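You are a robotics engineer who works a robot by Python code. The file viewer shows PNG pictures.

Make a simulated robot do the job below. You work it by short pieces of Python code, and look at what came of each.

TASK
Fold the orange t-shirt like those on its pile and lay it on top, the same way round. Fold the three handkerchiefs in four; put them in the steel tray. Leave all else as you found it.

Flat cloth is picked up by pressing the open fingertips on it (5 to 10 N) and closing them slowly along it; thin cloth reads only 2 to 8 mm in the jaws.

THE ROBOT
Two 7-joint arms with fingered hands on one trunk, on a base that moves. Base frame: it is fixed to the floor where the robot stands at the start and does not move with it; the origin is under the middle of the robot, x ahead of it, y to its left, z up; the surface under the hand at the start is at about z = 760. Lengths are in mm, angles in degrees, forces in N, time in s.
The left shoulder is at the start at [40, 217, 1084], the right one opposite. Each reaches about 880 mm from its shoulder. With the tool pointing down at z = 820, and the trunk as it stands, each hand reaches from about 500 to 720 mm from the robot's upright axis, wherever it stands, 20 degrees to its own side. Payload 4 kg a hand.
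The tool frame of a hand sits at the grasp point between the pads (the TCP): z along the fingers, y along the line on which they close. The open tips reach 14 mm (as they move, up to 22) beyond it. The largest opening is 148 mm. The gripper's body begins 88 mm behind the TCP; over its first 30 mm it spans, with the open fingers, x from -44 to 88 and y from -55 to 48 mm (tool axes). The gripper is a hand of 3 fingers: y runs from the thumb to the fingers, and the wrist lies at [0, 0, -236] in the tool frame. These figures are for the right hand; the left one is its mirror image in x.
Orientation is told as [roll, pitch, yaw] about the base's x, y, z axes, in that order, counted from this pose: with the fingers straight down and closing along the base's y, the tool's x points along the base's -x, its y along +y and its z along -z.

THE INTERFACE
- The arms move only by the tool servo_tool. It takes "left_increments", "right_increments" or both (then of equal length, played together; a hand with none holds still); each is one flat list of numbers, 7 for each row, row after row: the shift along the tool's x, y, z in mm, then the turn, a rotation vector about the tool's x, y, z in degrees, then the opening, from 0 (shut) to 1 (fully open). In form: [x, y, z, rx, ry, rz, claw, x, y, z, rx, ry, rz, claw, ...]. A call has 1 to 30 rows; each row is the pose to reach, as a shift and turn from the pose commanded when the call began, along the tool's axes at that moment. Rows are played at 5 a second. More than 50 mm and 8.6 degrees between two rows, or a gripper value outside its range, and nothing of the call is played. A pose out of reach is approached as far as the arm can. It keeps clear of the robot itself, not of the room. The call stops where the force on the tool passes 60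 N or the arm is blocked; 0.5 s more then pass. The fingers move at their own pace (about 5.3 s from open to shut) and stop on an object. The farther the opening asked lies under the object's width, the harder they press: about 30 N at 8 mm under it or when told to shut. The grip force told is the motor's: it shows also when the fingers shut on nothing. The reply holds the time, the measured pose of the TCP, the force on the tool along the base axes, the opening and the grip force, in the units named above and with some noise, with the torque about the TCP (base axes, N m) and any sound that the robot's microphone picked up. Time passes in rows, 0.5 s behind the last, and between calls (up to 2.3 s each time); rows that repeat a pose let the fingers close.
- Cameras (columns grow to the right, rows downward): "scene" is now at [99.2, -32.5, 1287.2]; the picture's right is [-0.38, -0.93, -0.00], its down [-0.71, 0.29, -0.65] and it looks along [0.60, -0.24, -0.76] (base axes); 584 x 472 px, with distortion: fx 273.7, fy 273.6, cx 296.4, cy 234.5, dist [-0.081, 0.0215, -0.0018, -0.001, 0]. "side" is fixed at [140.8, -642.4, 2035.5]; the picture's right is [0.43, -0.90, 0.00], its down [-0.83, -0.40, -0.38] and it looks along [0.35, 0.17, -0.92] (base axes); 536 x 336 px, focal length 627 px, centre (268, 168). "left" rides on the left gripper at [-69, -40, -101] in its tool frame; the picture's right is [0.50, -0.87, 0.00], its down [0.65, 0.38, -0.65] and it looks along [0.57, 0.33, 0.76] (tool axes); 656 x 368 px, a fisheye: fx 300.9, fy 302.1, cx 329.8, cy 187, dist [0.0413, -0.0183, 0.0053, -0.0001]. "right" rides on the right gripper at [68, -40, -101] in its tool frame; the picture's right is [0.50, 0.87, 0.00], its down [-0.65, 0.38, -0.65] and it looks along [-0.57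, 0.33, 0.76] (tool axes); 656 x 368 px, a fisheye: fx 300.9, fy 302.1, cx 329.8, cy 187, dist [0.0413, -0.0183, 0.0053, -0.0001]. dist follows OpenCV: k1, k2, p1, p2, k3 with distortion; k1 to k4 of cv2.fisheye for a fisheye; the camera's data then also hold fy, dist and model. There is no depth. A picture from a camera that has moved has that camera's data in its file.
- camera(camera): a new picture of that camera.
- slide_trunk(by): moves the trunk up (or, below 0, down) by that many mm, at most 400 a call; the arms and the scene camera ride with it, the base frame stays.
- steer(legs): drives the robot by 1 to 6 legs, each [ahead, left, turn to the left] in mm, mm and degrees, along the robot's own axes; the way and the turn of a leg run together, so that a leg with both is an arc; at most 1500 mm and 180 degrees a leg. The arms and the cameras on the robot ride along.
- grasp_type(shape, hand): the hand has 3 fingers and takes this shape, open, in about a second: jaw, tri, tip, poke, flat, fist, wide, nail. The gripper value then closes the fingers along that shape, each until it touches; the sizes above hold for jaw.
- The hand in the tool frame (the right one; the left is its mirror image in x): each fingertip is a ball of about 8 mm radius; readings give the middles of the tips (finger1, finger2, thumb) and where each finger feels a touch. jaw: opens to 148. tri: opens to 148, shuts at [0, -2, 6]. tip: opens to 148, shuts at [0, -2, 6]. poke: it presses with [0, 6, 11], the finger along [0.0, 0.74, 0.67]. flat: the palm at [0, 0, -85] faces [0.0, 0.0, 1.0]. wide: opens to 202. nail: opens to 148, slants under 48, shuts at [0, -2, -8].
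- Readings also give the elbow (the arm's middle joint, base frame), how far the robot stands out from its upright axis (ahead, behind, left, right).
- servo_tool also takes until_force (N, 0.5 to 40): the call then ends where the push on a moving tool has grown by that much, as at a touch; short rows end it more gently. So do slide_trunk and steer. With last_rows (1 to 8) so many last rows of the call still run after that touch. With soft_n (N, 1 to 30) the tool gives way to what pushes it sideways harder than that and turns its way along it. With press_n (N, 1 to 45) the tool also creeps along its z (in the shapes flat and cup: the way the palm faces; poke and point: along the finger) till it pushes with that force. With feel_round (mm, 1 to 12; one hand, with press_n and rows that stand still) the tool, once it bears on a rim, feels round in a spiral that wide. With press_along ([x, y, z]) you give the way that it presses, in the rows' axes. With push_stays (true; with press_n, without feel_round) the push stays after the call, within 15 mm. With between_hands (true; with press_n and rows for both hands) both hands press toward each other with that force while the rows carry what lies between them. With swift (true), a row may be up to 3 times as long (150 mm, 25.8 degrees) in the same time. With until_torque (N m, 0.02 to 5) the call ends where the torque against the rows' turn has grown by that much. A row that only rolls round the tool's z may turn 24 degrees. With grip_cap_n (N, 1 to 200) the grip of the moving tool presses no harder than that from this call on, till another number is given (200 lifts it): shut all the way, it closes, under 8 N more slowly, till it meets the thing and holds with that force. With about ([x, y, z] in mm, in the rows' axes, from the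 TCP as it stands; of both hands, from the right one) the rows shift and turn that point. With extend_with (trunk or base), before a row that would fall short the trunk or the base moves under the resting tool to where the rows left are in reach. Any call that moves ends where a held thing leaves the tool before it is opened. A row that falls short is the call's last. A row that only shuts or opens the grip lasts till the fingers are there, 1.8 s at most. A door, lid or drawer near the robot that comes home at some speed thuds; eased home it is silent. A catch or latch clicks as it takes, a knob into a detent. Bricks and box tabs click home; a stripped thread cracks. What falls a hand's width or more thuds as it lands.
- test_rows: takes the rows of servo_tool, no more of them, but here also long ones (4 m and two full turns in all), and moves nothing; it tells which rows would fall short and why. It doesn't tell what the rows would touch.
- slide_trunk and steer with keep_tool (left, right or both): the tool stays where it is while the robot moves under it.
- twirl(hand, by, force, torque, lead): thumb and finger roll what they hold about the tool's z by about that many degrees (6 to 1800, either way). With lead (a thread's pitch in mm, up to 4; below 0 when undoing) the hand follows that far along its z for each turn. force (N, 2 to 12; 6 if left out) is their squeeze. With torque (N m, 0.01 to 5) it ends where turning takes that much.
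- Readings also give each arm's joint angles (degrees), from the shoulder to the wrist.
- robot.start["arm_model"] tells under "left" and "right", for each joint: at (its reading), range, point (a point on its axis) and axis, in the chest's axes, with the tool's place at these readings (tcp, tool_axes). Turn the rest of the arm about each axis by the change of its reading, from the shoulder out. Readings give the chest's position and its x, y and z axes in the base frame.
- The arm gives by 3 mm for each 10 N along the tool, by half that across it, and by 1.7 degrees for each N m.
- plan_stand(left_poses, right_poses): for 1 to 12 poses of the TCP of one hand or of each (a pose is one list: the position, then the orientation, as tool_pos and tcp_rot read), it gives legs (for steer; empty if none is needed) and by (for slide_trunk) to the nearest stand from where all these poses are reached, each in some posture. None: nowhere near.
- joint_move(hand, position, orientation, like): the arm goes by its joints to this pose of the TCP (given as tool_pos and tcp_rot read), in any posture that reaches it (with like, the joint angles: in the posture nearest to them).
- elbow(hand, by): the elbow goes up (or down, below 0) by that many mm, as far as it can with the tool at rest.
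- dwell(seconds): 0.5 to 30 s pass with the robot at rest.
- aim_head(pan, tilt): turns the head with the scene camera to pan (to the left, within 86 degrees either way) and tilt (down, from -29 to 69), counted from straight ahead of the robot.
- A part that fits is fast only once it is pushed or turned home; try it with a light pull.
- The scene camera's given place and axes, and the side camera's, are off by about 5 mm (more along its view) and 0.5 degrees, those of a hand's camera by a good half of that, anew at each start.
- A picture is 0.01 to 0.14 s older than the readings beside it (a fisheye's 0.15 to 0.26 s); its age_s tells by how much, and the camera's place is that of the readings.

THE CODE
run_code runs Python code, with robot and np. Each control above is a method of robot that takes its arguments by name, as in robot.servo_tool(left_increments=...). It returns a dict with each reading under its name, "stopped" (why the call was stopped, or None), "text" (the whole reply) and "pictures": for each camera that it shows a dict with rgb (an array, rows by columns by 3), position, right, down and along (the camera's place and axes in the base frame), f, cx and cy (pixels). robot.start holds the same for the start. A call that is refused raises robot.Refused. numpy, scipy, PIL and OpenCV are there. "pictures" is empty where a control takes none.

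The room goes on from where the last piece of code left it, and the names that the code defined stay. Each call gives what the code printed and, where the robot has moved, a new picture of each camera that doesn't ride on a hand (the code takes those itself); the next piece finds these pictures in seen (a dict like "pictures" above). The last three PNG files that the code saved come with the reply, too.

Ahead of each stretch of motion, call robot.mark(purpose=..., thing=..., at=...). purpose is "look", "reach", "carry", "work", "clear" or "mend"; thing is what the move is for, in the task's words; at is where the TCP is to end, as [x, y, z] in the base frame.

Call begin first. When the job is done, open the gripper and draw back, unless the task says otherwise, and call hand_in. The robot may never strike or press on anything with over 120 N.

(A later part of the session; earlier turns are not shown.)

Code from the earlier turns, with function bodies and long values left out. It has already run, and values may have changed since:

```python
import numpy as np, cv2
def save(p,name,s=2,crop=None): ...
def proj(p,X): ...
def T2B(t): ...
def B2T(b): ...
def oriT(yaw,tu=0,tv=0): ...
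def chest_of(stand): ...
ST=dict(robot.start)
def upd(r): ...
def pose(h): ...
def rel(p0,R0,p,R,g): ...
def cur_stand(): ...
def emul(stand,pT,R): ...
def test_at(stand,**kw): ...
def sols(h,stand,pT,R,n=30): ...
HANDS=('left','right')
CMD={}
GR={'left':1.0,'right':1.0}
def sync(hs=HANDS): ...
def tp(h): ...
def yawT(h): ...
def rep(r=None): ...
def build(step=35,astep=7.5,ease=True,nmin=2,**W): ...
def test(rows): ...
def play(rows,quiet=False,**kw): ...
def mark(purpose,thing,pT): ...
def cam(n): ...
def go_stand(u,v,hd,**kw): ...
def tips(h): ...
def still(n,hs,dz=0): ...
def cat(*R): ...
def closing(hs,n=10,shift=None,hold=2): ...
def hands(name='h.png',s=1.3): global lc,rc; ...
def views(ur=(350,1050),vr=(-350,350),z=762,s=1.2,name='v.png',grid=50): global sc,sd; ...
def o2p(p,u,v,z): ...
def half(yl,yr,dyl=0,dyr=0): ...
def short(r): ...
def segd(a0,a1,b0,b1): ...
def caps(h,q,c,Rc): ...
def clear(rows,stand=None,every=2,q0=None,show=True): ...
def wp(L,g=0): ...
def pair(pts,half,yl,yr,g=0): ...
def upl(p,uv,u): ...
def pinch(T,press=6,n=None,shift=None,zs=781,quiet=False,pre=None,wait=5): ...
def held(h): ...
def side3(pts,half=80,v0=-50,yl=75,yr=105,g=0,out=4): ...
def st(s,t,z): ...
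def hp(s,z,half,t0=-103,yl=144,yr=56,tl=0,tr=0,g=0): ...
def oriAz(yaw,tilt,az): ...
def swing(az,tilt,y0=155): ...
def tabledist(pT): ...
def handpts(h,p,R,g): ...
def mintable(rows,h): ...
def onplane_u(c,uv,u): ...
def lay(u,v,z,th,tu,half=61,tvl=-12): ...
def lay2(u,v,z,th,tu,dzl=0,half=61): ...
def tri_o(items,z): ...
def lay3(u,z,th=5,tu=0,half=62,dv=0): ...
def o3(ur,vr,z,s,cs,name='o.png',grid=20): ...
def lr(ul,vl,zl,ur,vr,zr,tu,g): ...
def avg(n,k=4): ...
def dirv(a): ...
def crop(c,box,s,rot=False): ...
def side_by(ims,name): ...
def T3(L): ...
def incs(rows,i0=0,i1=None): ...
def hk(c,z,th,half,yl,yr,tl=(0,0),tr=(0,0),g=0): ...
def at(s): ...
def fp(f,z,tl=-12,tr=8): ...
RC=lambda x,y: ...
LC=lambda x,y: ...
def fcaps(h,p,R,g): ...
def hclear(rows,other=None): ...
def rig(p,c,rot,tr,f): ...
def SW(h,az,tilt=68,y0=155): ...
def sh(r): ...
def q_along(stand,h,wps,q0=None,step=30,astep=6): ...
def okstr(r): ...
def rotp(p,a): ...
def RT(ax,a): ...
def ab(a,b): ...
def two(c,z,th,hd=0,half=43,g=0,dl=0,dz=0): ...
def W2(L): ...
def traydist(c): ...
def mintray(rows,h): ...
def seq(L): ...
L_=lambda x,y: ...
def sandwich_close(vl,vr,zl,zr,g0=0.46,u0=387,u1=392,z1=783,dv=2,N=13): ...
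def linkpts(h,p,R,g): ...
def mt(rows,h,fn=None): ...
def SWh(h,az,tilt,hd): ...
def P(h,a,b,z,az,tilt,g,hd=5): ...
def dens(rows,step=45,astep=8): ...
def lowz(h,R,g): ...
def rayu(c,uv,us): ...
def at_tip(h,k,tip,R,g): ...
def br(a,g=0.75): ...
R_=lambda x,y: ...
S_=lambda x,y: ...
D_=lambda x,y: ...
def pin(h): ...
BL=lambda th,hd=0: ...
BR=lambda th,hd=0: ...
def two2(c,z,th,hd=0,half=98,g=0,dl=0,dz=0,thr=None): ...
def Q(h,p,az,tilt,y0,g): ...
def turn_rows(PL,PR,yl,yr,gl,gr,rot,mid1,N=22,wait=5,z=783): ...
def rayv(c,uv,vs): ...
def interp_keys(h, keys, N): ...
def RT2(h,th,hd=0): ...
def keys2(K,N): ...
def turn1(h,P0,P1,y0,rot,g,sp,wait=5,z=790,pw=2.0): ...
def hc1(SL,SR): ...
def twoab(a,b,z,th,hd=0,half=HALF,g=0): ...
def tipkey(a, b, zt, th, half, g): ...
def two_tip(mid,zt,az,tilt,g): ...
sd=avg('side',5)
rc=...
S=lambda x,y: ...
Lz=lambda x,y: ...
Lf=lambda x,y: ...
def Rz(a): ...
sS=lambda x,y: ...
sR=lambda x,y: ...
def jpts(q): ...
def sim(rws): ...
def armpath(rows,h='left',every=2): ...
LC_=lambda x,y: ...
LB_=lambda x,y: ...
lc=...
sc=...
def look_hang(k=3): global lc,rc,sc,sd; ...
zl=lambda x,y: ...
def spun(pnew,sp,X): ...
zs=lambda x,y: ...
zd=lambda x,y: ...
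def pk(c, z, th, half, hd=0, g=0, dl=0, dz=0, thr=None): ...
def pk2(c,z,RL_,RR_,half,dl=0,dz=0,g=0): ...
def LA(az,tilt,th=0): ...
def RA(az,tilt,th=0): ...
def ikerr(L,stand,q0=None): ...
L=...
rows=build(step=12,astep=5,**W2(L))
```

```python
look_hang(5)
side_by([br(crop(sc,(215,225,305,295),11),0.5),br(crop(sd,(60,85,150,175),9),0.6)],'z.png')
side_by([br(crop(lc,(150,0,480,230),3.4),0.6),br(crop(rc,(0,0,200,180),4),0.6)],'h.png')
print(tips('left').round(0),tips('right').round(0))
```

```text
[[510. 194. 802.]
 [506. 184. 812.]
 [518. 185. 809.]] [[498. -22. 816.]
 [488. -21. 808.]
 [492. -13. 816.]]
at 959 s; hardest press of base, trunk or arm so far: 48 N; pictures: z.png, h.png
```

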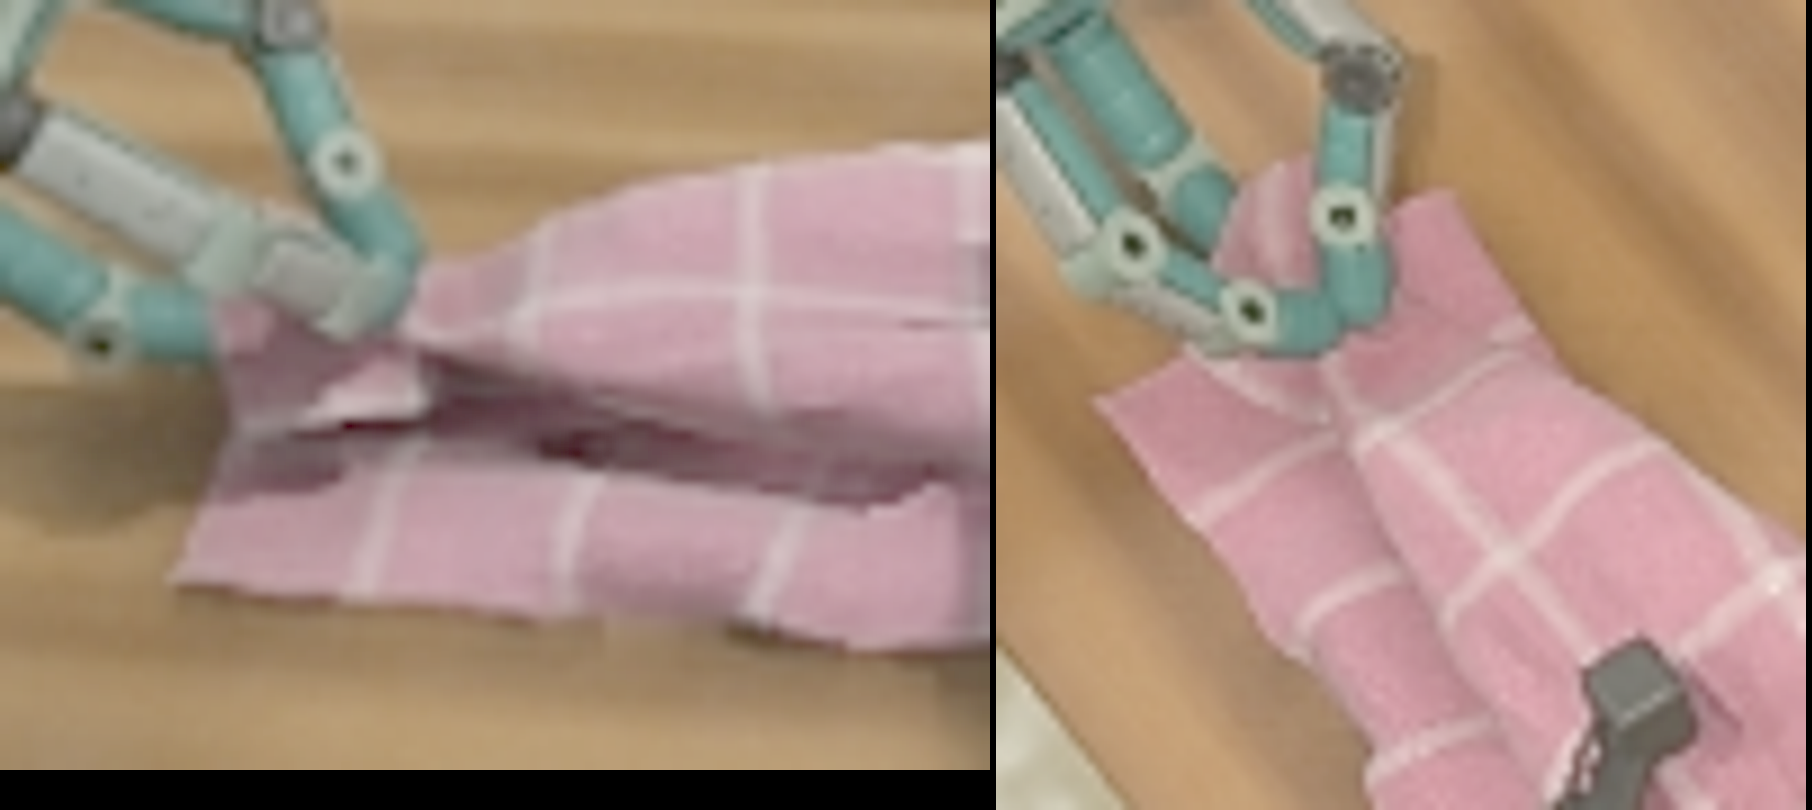

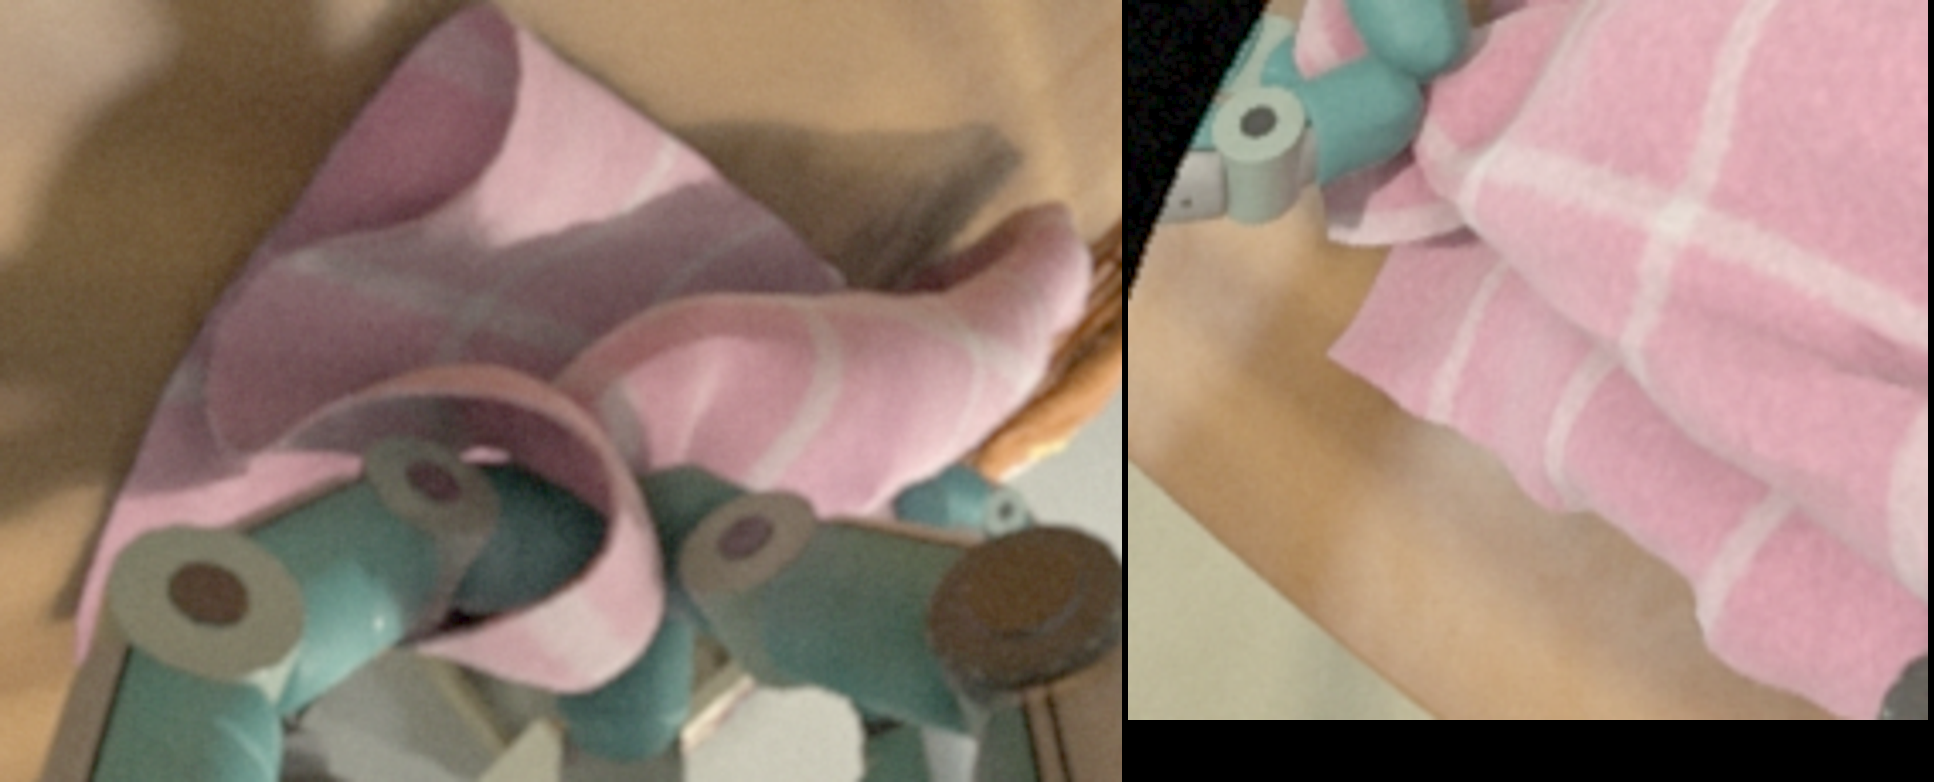

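```python
sync(); GR['left']=GR['right']=0
def pp(p,R,g): return (list(np.array(p,float)-6*B2T(R[:,2])),R,g)
Lk=[pp((560,180,880),LA(72,55),0),pp((585,165,980),LA(62,57),0),pp((590,135,1030),LA(58,63),0),pp((590,112,1025),LA(56,68),0.0)]
Rk=[pp((555,-20,895),RA(22,48),0),pp((585,-28,1020),RA(18,54),0),pp((595,-25,1130),RA(10,56),0),pp((600,-15,1170),RA(5,56),0)]
rows=build(step=20,astep=6,left=Lk,right=Rk); print(len(rows['left']),[round(np.linalg.norm(a[0]-b[0])) for a,b in zip(rows['left'],rows['right'])])
sC=dict(CMD)
for h in HANDS: CMD[h]=rows[h][-1][:2]
pe=B2T(rows['left'][-1][0])
r2={'left':interp_keys('left',[(4,pe+[0,0,-2],LA(56,66),0.15),(7,pe+[-14,22,0],LA(56,62),0.26),(12,np.array([520,205,1000.]),SW('left',52,66,135),0.28)],12),'right':[rows['right'][-1]]*12}
CMD.update(sC)
allr=cat(rows,r2); clear(allr); hclear(allr)
if test({h:allr[h][::2] for h in allr}):
    mark('mend','pink handkerchief',[600,-15,1170])
    r=play(rows,quiet=True); r=play(r2)
    look_hang(1)
```

```text
22 [211, 210, 209, 209, 208, 207, 207, 206, 206, 206, 205, 204, 203, 201, 199, 196, 194, 193, 194, 194, 196, 197]
clearance (121, 20, 'palm', 'palm') ik err 0.3 {'left': [93, 59, -91, 108, -87, 30, 28], 'right': [117, 22, -88, 89, -143, 92, -22]}
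hand clearance (129, 25, 3, 5)
test 17 rows: every row is in reach
  | left joints allow a turn about the tool's z of: [200.0, -260.0]
  | right joints allow a turn about the tool's z of: [210.0, -170.0]
  | hardest press of base, trunk or arm so far: 48 N
L T [ 519.5  205.7 1000.4] yaw 105.9 zT [ 0.57 -0.72 -0.41] F [ 1.4 -1.8 -0.1] w 38.8 gf 0.1 q [94, 60, -92, 109, -88, 29, 30]
R T [ 594.2  -15.  1173.2] yaw 167.2 zT [ 0.83  0.07 -0.56] F [ 0.1 -4.9 -2.7] w 8.2 gf 30.5 q [117, 22, -88, 90, -143, 92, -21]
t 966.7 stand [ -70.3   39.7    0.2 1079.6]
at 969 s; hardest press of base, trunk or arm so far: 48 N; pictures: scene, side
```

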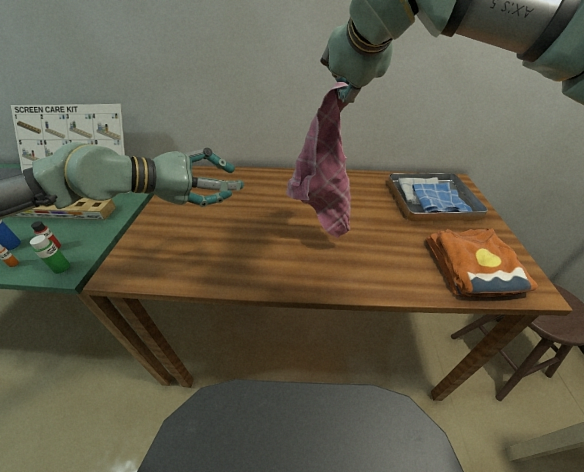

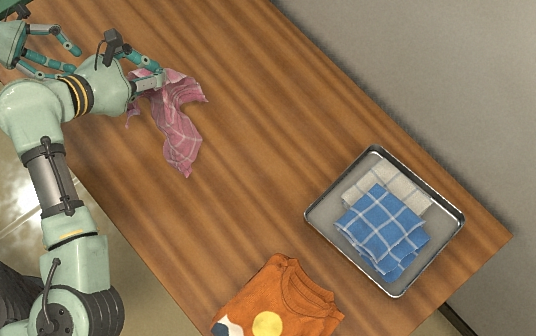

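```python
look_hang(3)
p=np.array([600,10,1000.]); a=np.ravel(proj(sc,T2B(p))).astype(int); b=np.ravel(proj(sd,T2B(p))).astype(int); print(a,b)
BX=(a[0]-65,a[1]-85,a[0]+55,a[1]+60); BS=(b[0]-60,b[1]-60,b[0]+75,b[1]+65); print(BX,BS)
side_by([br(crop(sc,BX,7),0.7),br(crop(sd,BS,8),0.7)],'z.png')
save(br(np.hstack([lc['rgb'],rc['rgb']]),0.6),'h.png',1.5)
```

```text
[327 164] [164 108]
(np.int64(262), np.int64(79), np.int64(382), np.int64(224)) (np.int64(104), np.int64(48), np.int64(239), np.int64(173))
at 972 s; hardest press of base, trunk or arm so far: 48 N; pictures: z.png, h.png
```

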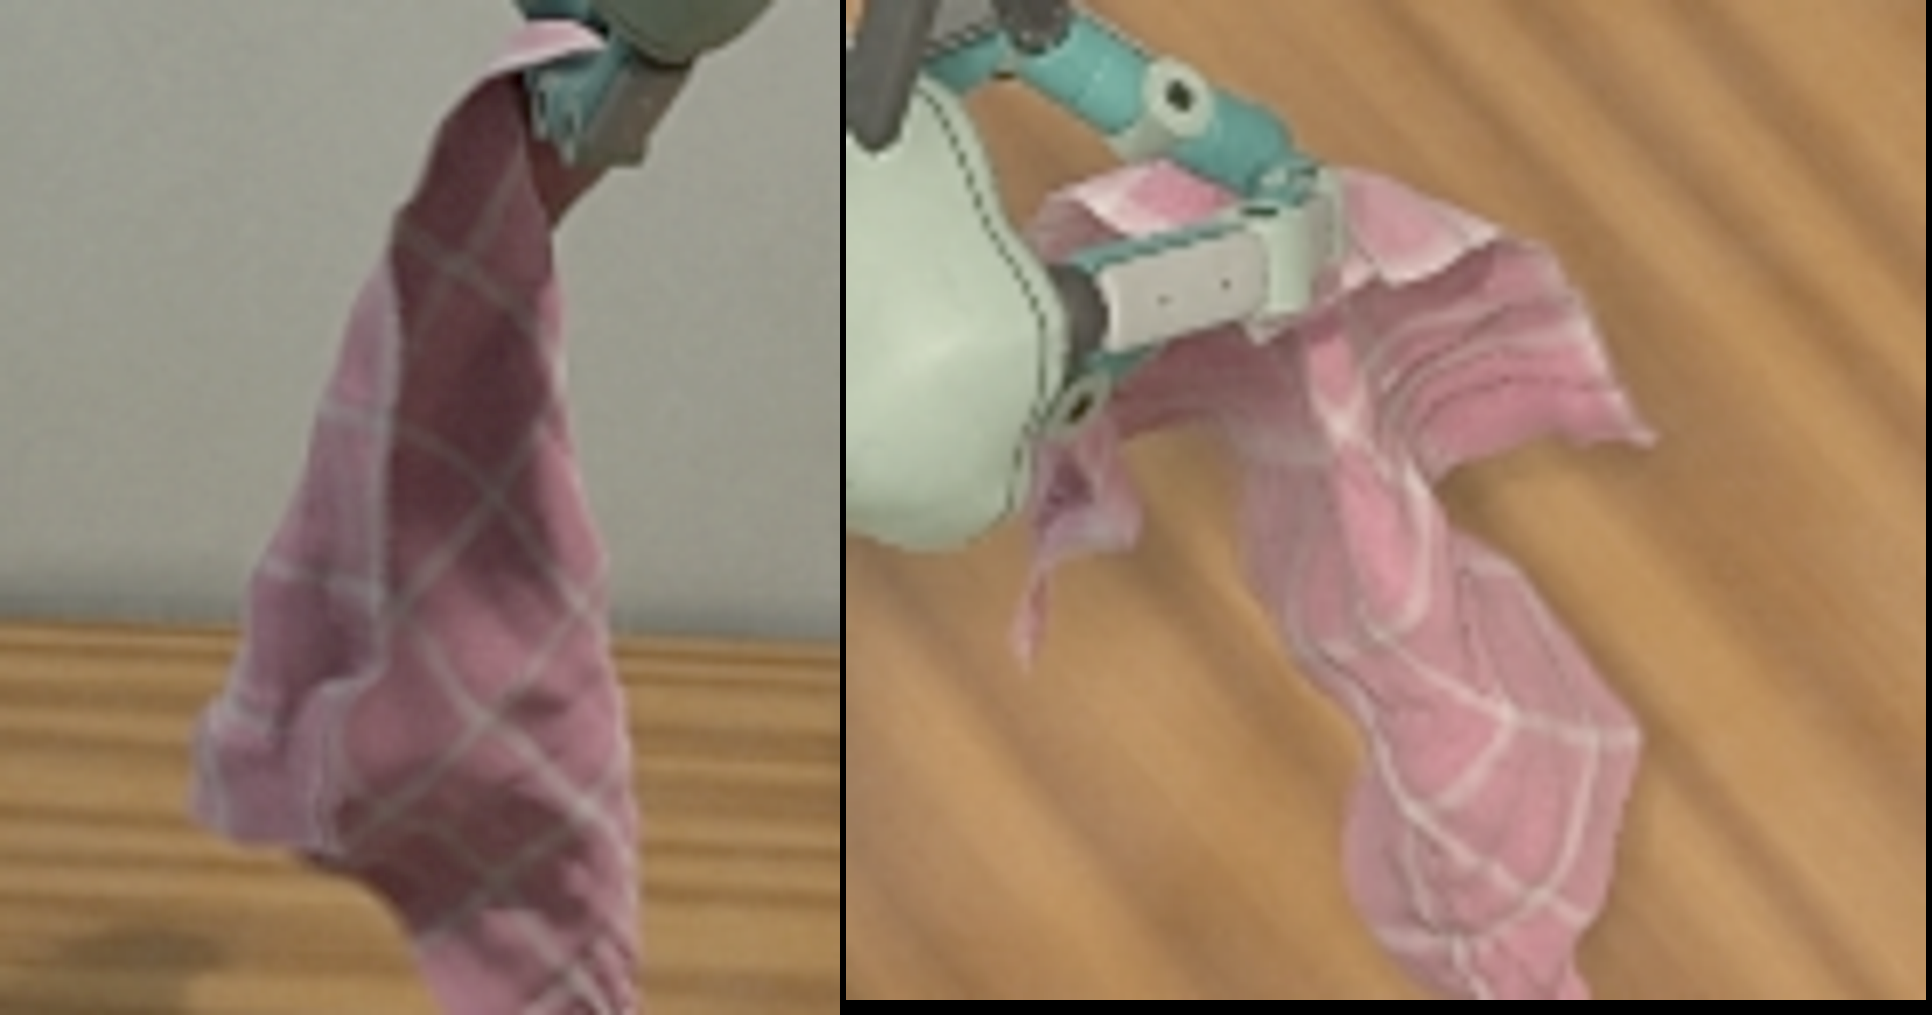

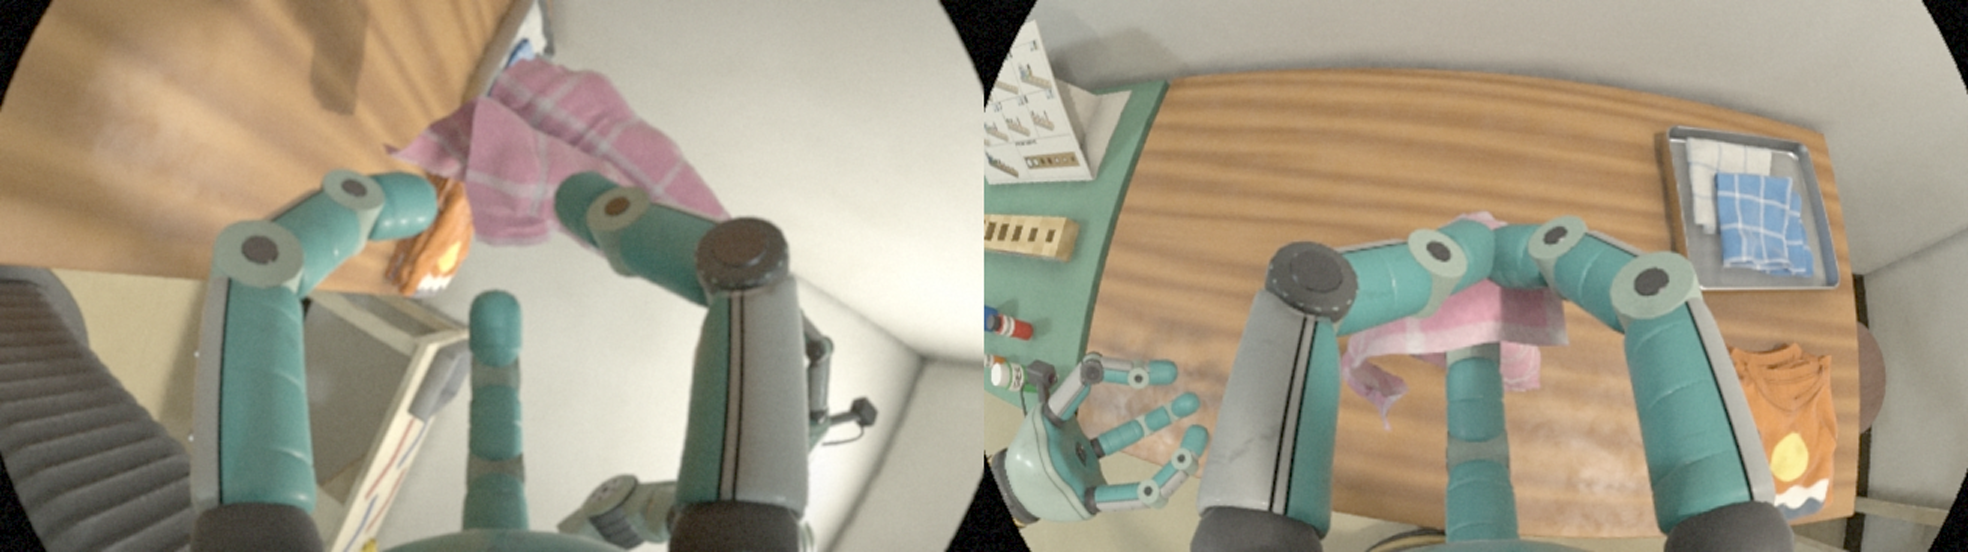

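```python
import inspect
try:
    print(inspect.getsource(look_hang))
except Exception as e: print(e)
import dis
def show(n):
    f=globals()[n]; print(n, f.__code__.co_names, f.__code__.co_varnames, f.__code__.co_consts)
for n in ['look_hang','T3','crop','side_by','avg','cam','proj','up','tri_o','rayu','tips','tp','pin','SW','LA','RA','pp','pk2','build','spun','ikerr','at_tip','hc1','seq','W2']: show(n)
look_hang(3)
```

```text
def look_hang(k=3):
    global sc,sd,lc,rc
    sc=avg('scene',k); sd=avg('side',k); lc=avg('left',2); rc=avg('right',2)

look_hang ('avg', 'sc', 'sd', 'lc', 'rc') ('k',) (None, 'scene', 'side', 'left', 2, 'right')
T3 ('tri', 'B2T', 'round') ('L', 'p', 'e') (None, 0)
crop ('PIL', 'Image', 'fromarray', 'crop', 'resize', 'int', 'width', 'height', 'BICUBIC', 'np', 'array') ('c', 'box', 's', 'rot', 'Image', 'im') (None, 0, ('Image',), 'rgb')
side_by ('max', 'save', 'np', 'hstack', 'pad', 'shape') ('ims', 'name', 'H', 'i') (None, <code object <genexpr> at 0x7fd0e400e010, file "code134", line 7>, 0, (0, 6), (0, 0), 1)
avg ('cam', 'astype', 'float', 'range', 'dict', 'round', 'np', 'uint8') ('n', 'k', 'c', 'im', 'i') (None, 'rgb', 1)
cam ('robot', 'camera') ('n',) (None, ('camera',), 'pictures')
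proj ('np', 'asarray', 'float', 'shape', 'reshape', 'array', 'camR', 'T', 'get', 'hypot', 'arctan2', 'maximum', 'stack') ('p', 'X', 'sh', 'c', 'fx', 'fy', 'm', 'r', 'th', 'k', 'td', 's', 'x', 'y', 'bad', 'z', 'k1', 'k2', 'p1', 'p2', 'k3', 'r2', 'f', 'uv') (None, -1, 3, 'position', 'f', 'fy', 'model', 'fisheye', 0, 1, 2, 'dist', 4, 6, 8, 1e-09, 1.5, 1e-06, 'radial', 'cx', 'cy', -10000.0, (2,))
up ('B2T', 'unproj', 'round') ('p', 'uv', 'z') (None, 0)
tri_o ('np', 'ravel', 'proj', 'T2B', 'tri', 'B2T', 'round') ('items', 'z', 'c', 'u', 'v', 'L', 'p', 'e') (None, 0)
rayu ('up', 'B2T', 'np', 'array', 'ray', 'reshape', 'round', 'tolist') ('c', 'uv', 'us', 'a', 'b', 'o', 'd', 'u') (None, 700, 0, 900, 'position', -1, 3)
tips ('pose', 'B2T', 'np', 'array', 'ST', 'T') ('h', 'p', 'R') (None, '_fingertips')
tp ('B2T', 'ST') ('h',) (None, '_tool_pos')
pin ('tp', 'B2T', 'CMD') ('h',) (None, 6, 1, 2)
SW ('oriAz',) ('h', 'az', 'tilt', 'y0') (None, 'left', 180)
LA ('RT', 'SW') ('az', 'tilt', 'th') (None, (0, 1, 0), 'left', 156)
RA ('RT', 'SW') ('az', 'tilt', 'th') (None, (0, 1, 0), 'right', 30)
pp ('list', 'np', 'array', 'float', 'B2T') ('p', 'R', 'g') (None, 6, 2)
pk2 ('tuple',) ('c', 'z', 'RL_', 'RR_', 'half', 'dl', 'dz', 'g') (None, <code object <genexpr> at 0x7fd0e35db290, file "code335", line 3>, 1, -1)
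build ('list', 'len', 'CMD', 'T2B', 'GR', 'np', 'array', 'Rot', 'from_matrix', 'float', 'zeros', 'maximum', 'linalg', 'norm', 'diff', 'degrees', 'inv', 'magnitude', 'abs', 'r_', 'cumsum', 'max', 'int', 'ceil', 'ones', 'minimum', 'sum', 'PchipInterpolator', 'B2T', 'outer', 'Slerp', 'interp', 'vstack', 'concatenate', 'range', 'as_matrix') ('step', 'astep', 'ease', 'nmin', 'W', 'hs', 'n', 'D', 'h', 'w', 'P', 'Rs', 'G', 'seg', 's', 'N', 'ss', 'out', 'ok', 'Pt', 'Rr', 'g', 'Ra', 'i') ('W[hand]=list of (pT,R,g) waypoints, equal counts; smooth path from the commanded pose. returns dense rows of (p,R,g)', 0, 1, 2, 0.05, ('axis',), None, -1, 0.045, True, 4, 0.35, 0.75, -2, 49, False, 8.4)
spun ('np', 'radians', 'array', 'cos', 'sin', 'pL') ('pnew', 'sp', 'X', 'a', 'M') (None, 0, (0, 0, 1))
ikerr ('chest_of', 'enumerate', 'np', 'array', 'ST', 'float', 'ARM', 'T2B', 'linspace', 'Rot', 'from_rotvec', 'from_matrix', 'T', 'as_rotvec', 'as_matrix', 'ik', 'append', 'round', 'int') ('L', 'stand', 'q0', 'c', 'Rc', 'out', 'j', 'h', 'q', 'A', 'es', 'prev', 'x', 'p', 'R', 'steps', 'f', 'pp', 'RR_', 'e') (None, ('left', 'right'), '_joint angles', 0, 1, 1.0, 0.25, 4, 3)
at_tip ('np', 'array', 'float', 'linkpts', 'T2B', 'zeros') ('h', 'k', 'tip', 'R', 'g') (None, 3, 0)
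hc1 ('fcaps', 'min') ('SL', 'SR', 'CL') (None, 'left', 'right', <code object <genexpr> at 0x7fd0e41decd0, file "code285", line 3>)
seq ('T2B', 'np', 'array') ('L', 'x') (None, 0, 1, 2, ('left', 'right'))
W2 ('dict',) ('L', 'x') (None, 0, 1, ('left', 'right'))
at 972 s; hardest press of base, trunk or arm so far: 48 N; pictures: none, as the robot has not moved
```

```python
BX=(262,79,382,224); BS=(104,48,239,173)
side_by([crop(sc,BX,7),crop(sd,BS,8)],'a.png')
side_by([crop(lc,(0,0,656,368),1.5),crop(rc,(0,0,656,368),1.5)],'b.png')
side_by([crop(sc,(0,0,584,472),1.5),crop(sd,(0,0,536,336),2)],'c.png')
```

```text
at 972 s; hardest press of base, trunk or arm so far: 48 N; pictures: a.png, b.png, c.png
```

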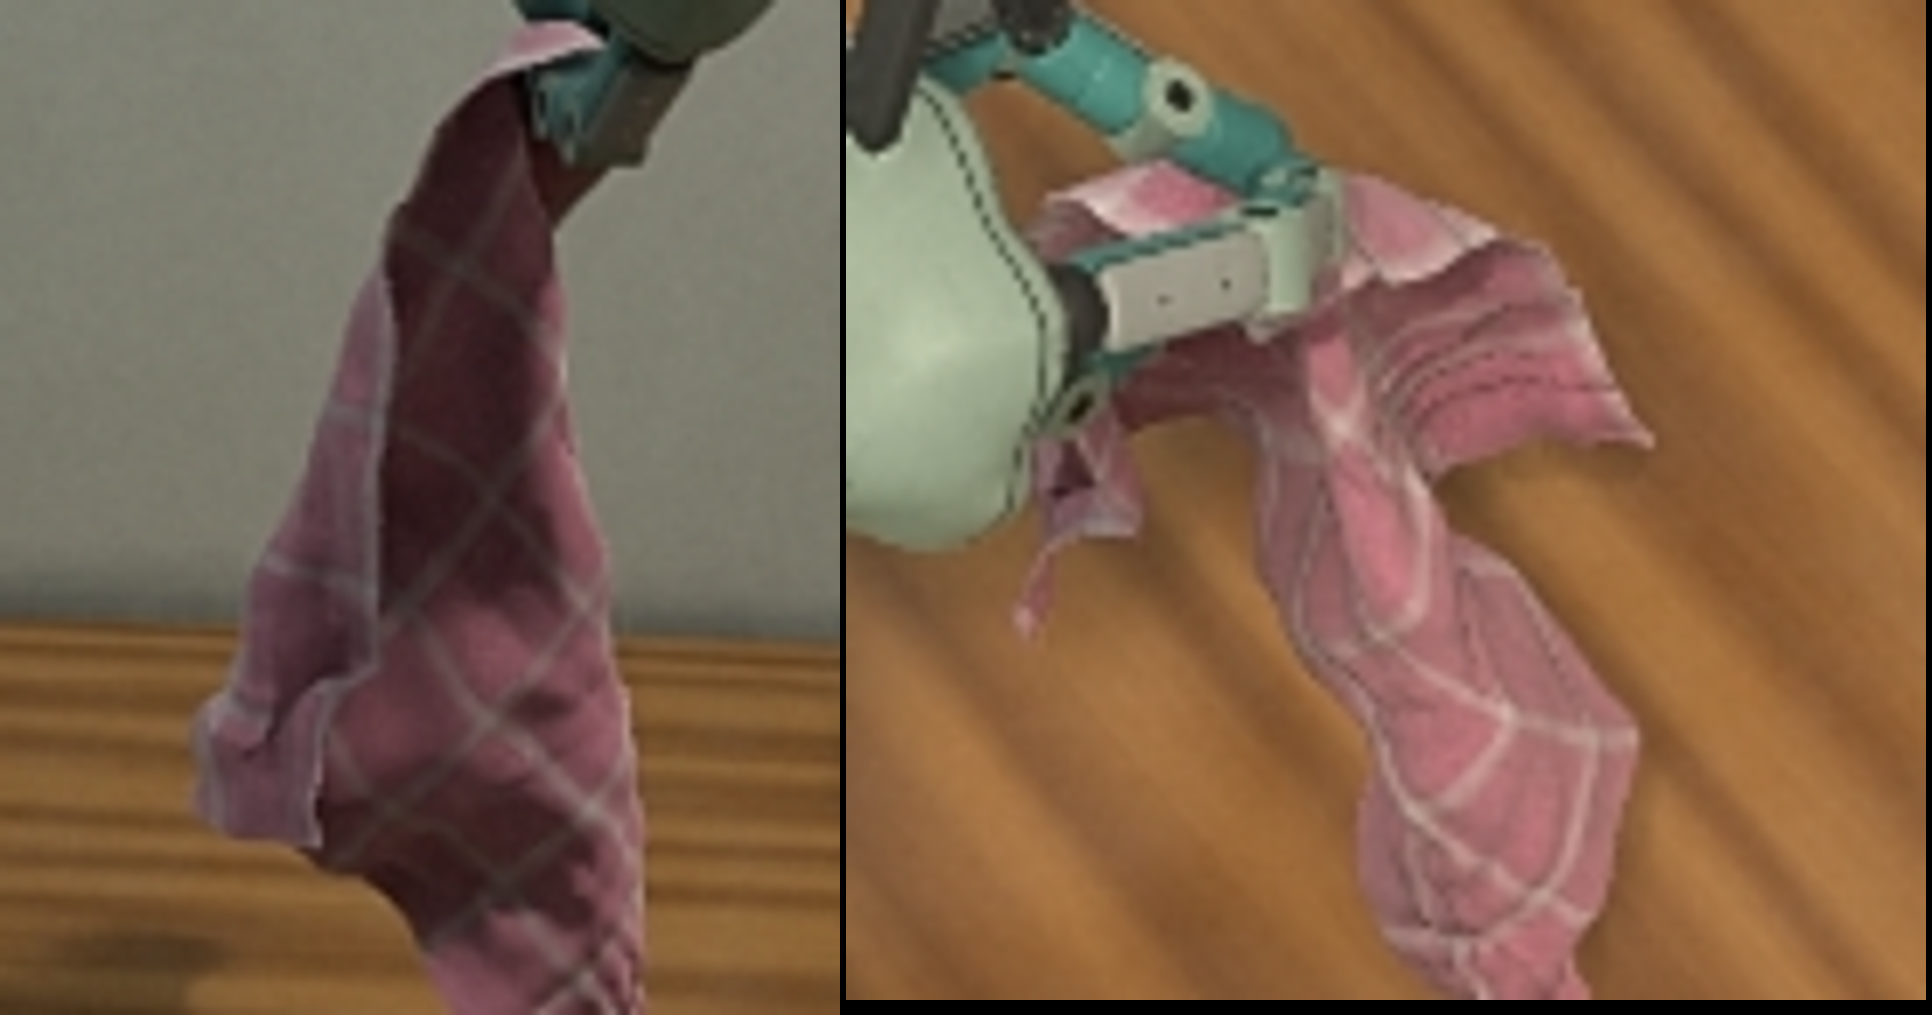

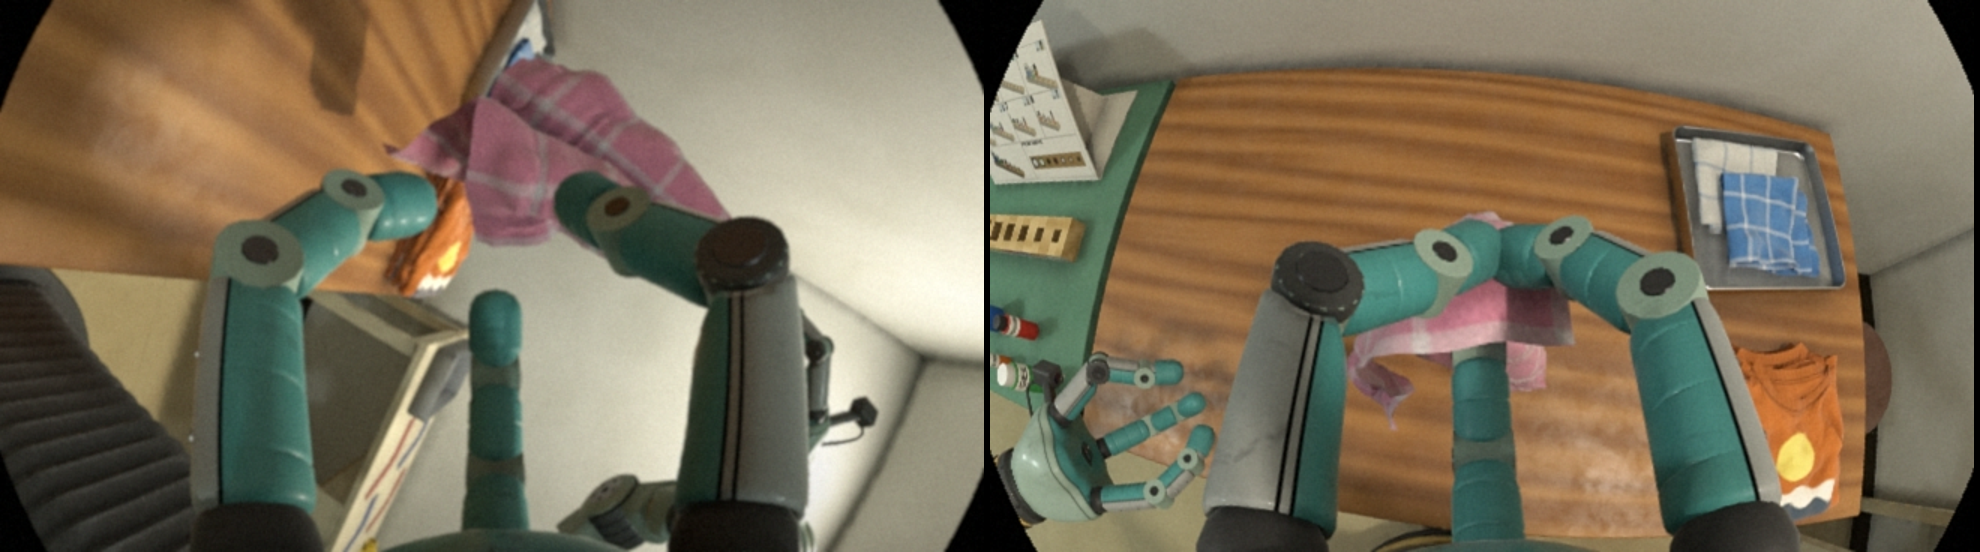

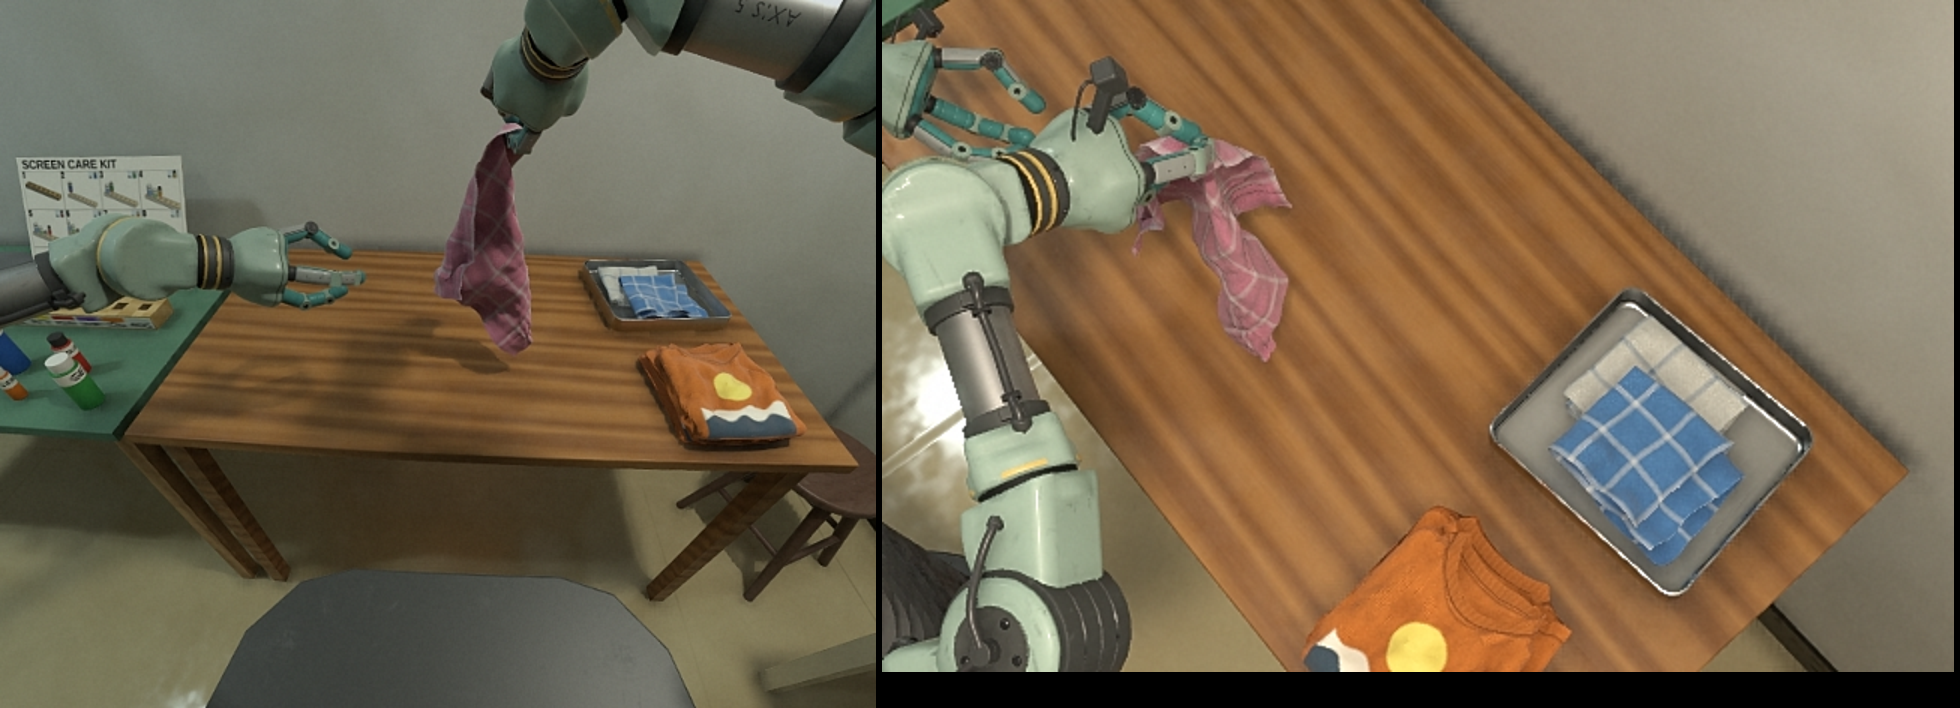

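```python
def SZ(x,y): return (BX[0]+x/7-0.5,BX[1]+y/7-0.5)
def DZ(x,y): return (BS[0]+(x-846)/8-0.5,BS[1]+y/8-0.5)
print(T3([(sc,SZ(318,845)),(sd,DZ(1026,637))]))
print(T3([(sc,SZ(318,845)),(sd,DZ(1026,637)),(rc,(269.3,285.3))]))
print(T3([(sc,SZ(318,845)),(lc,(316.7,158))]),T3([(sc,SZ(318,845)),(lc,(365,160))]))
rc4=avg('right',4); lc4=avg('left',4)
side_by([crop(lc4,(250,25,430,185),6),crop(rc4,(225,205,305,295),10)],'b.png')
```

```text
(array([531.,  52., 953.]), [1.2, 1.2])
(array([529.,  50., 954.]), [2.9, 1.1, 3.0])
(array([528.,  53., 956.]), [0.4, 0.4]) (array([533.,  53., 980.]), [22.9, 22.9])
at 972 s; hardest press of base, trunk or arm so far: 48 N; pictures: b.png
```

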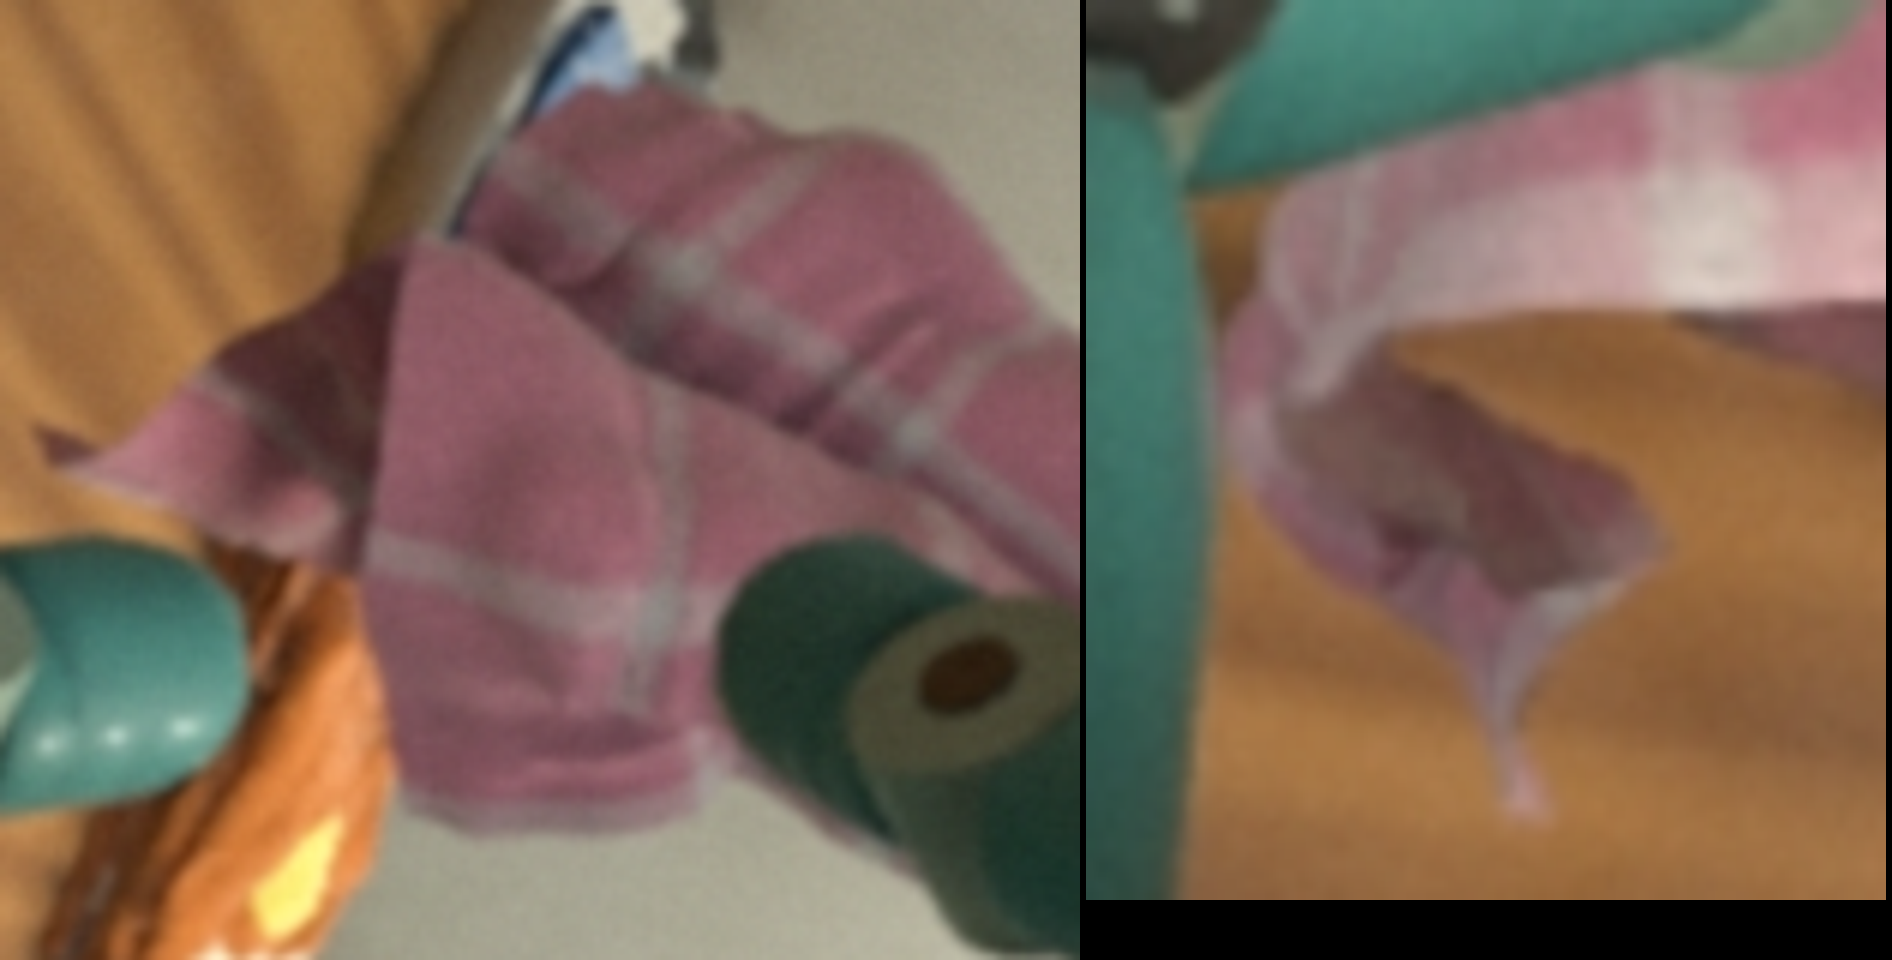

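```python
def LZ(x,y): return (250+x/6-0.5,25+y/6-0.5)
def RZ(x,y): return (225+(x-1086)/10-0.5,205+y/10-0.5)
print('C2',T3([(sc,SZ(318,845)),(lc,LZ(402,802)),(sd,DZ(1026,637))]))
print('P0.5',T3([(sc,SZ(318,770)),(lc,LZ(520,832))]))
print('P1',T3([(sc,SZ(333,690)),(lc,LZ(695,805))]))
print('P1b',T3([(sc,SZ(378,660)),(lc,LZ(715,745))]))
print('P2',T3([(sc,SZ(378,595)),(lc,LZ(850,830))]))
print('Q1',T3([(sc,SZ(200,815)),(lc,LZ(365,555))]))
print('X11',T3([(sc,SZ(215,715)),(lc,LZ(660,620))]))
print('Q2',T3([(rc,RZ(1290,420)),(lc,LZ(415,240))]),T3([(sd,DZ(1120,420)),(lc,LZ(415,240))]))
print('P1b r',T3([(sc,SZ(378,660)),(rc,RZ(1665,545))]))
print('P1 r',T3([(sc,SZ(333,690)),(rc,RZ(1510,620))]))
print('Q1 r',T3([(sc,SZ(200,815)),(rc,RZ(1380,590))]))
print(tips('left'),tips('right'))
```

```text
C2 (array([529.,  51., 955.]), [1.7, 1.2, 1.9])
P0.5 (array([533.,  54., 977.]), [1.9, 1.9])
P1 (array([548.,  50., 998.]), [0.1, 0.1])
P1b (array([561.,  37., 998.]), [3.0, 3.0])
P2 (array([ 558.,   38., 1023.]), [1.8, 1.8])
Q1 (array([556.,  92., 945.]), [0.7, 0.7])
X11 (array([563.,  87., 983.]), [3.3, 3.3])
Q2 (array([584.,  93., 930.]), [15.8, 15.8]) (array([592.,  99., 930.]), [6.2, 6.2])
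P1b r (array([ 559.,   33., 1002.]), [4.4, 4.4])
P1 r (array([549.,  47., 996.]), [3.2, 3.2])
Q1 r (array([551.,  81., 946.]), [10.7, 10.7])
[[ 522.18423515  214.57519249  973.06972017]
 [ 502.68010358  182.09517596 1004.316118  ]
 [ 543.27024518  207.50330645 1016.15914589]] [[ 596.29172709  -19.93910888 1171.72817625]
 [ 592.9616175   -11.42994783 1163.25973198]
 [ 596.55867193  -10.74227758 1173.84879752]]
at 972 s; hardest press of base, trunk or arm so far: 48 N; pictures: none, as the robot has not moved
```

```python
print(cur_stand(), ST['left_joint angles'], ST['right_joint angles'])
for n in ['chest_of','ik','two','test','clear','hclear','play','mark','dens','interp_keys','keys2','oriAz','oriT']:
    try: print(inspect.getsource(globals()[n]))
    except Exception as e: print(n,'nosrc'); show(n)
print(robot.start['arm_model']['left'])
```

```text
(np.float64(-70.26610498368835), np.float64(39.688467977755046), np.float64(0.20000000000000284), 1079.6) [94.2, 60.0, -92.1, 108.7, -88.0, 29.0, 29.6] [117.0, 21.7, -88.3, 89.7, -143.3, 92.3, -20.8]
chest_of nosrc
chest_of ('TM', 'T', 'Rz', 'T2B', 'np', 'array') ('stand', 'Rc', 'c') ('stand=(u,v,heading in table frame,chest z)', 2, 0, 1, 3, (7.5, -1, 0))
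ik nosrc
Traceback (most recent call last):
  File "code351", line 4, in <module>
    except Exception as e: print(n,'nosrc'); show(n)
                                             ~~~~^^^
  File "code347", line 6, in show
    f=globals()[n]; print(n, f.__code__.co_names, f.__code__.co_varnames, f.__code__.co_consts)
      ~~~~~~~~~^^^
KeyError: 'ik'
at 972 s; hardest press of base, trunk or arm so far: 48 N; pictures: none, as the robot has not moved
```

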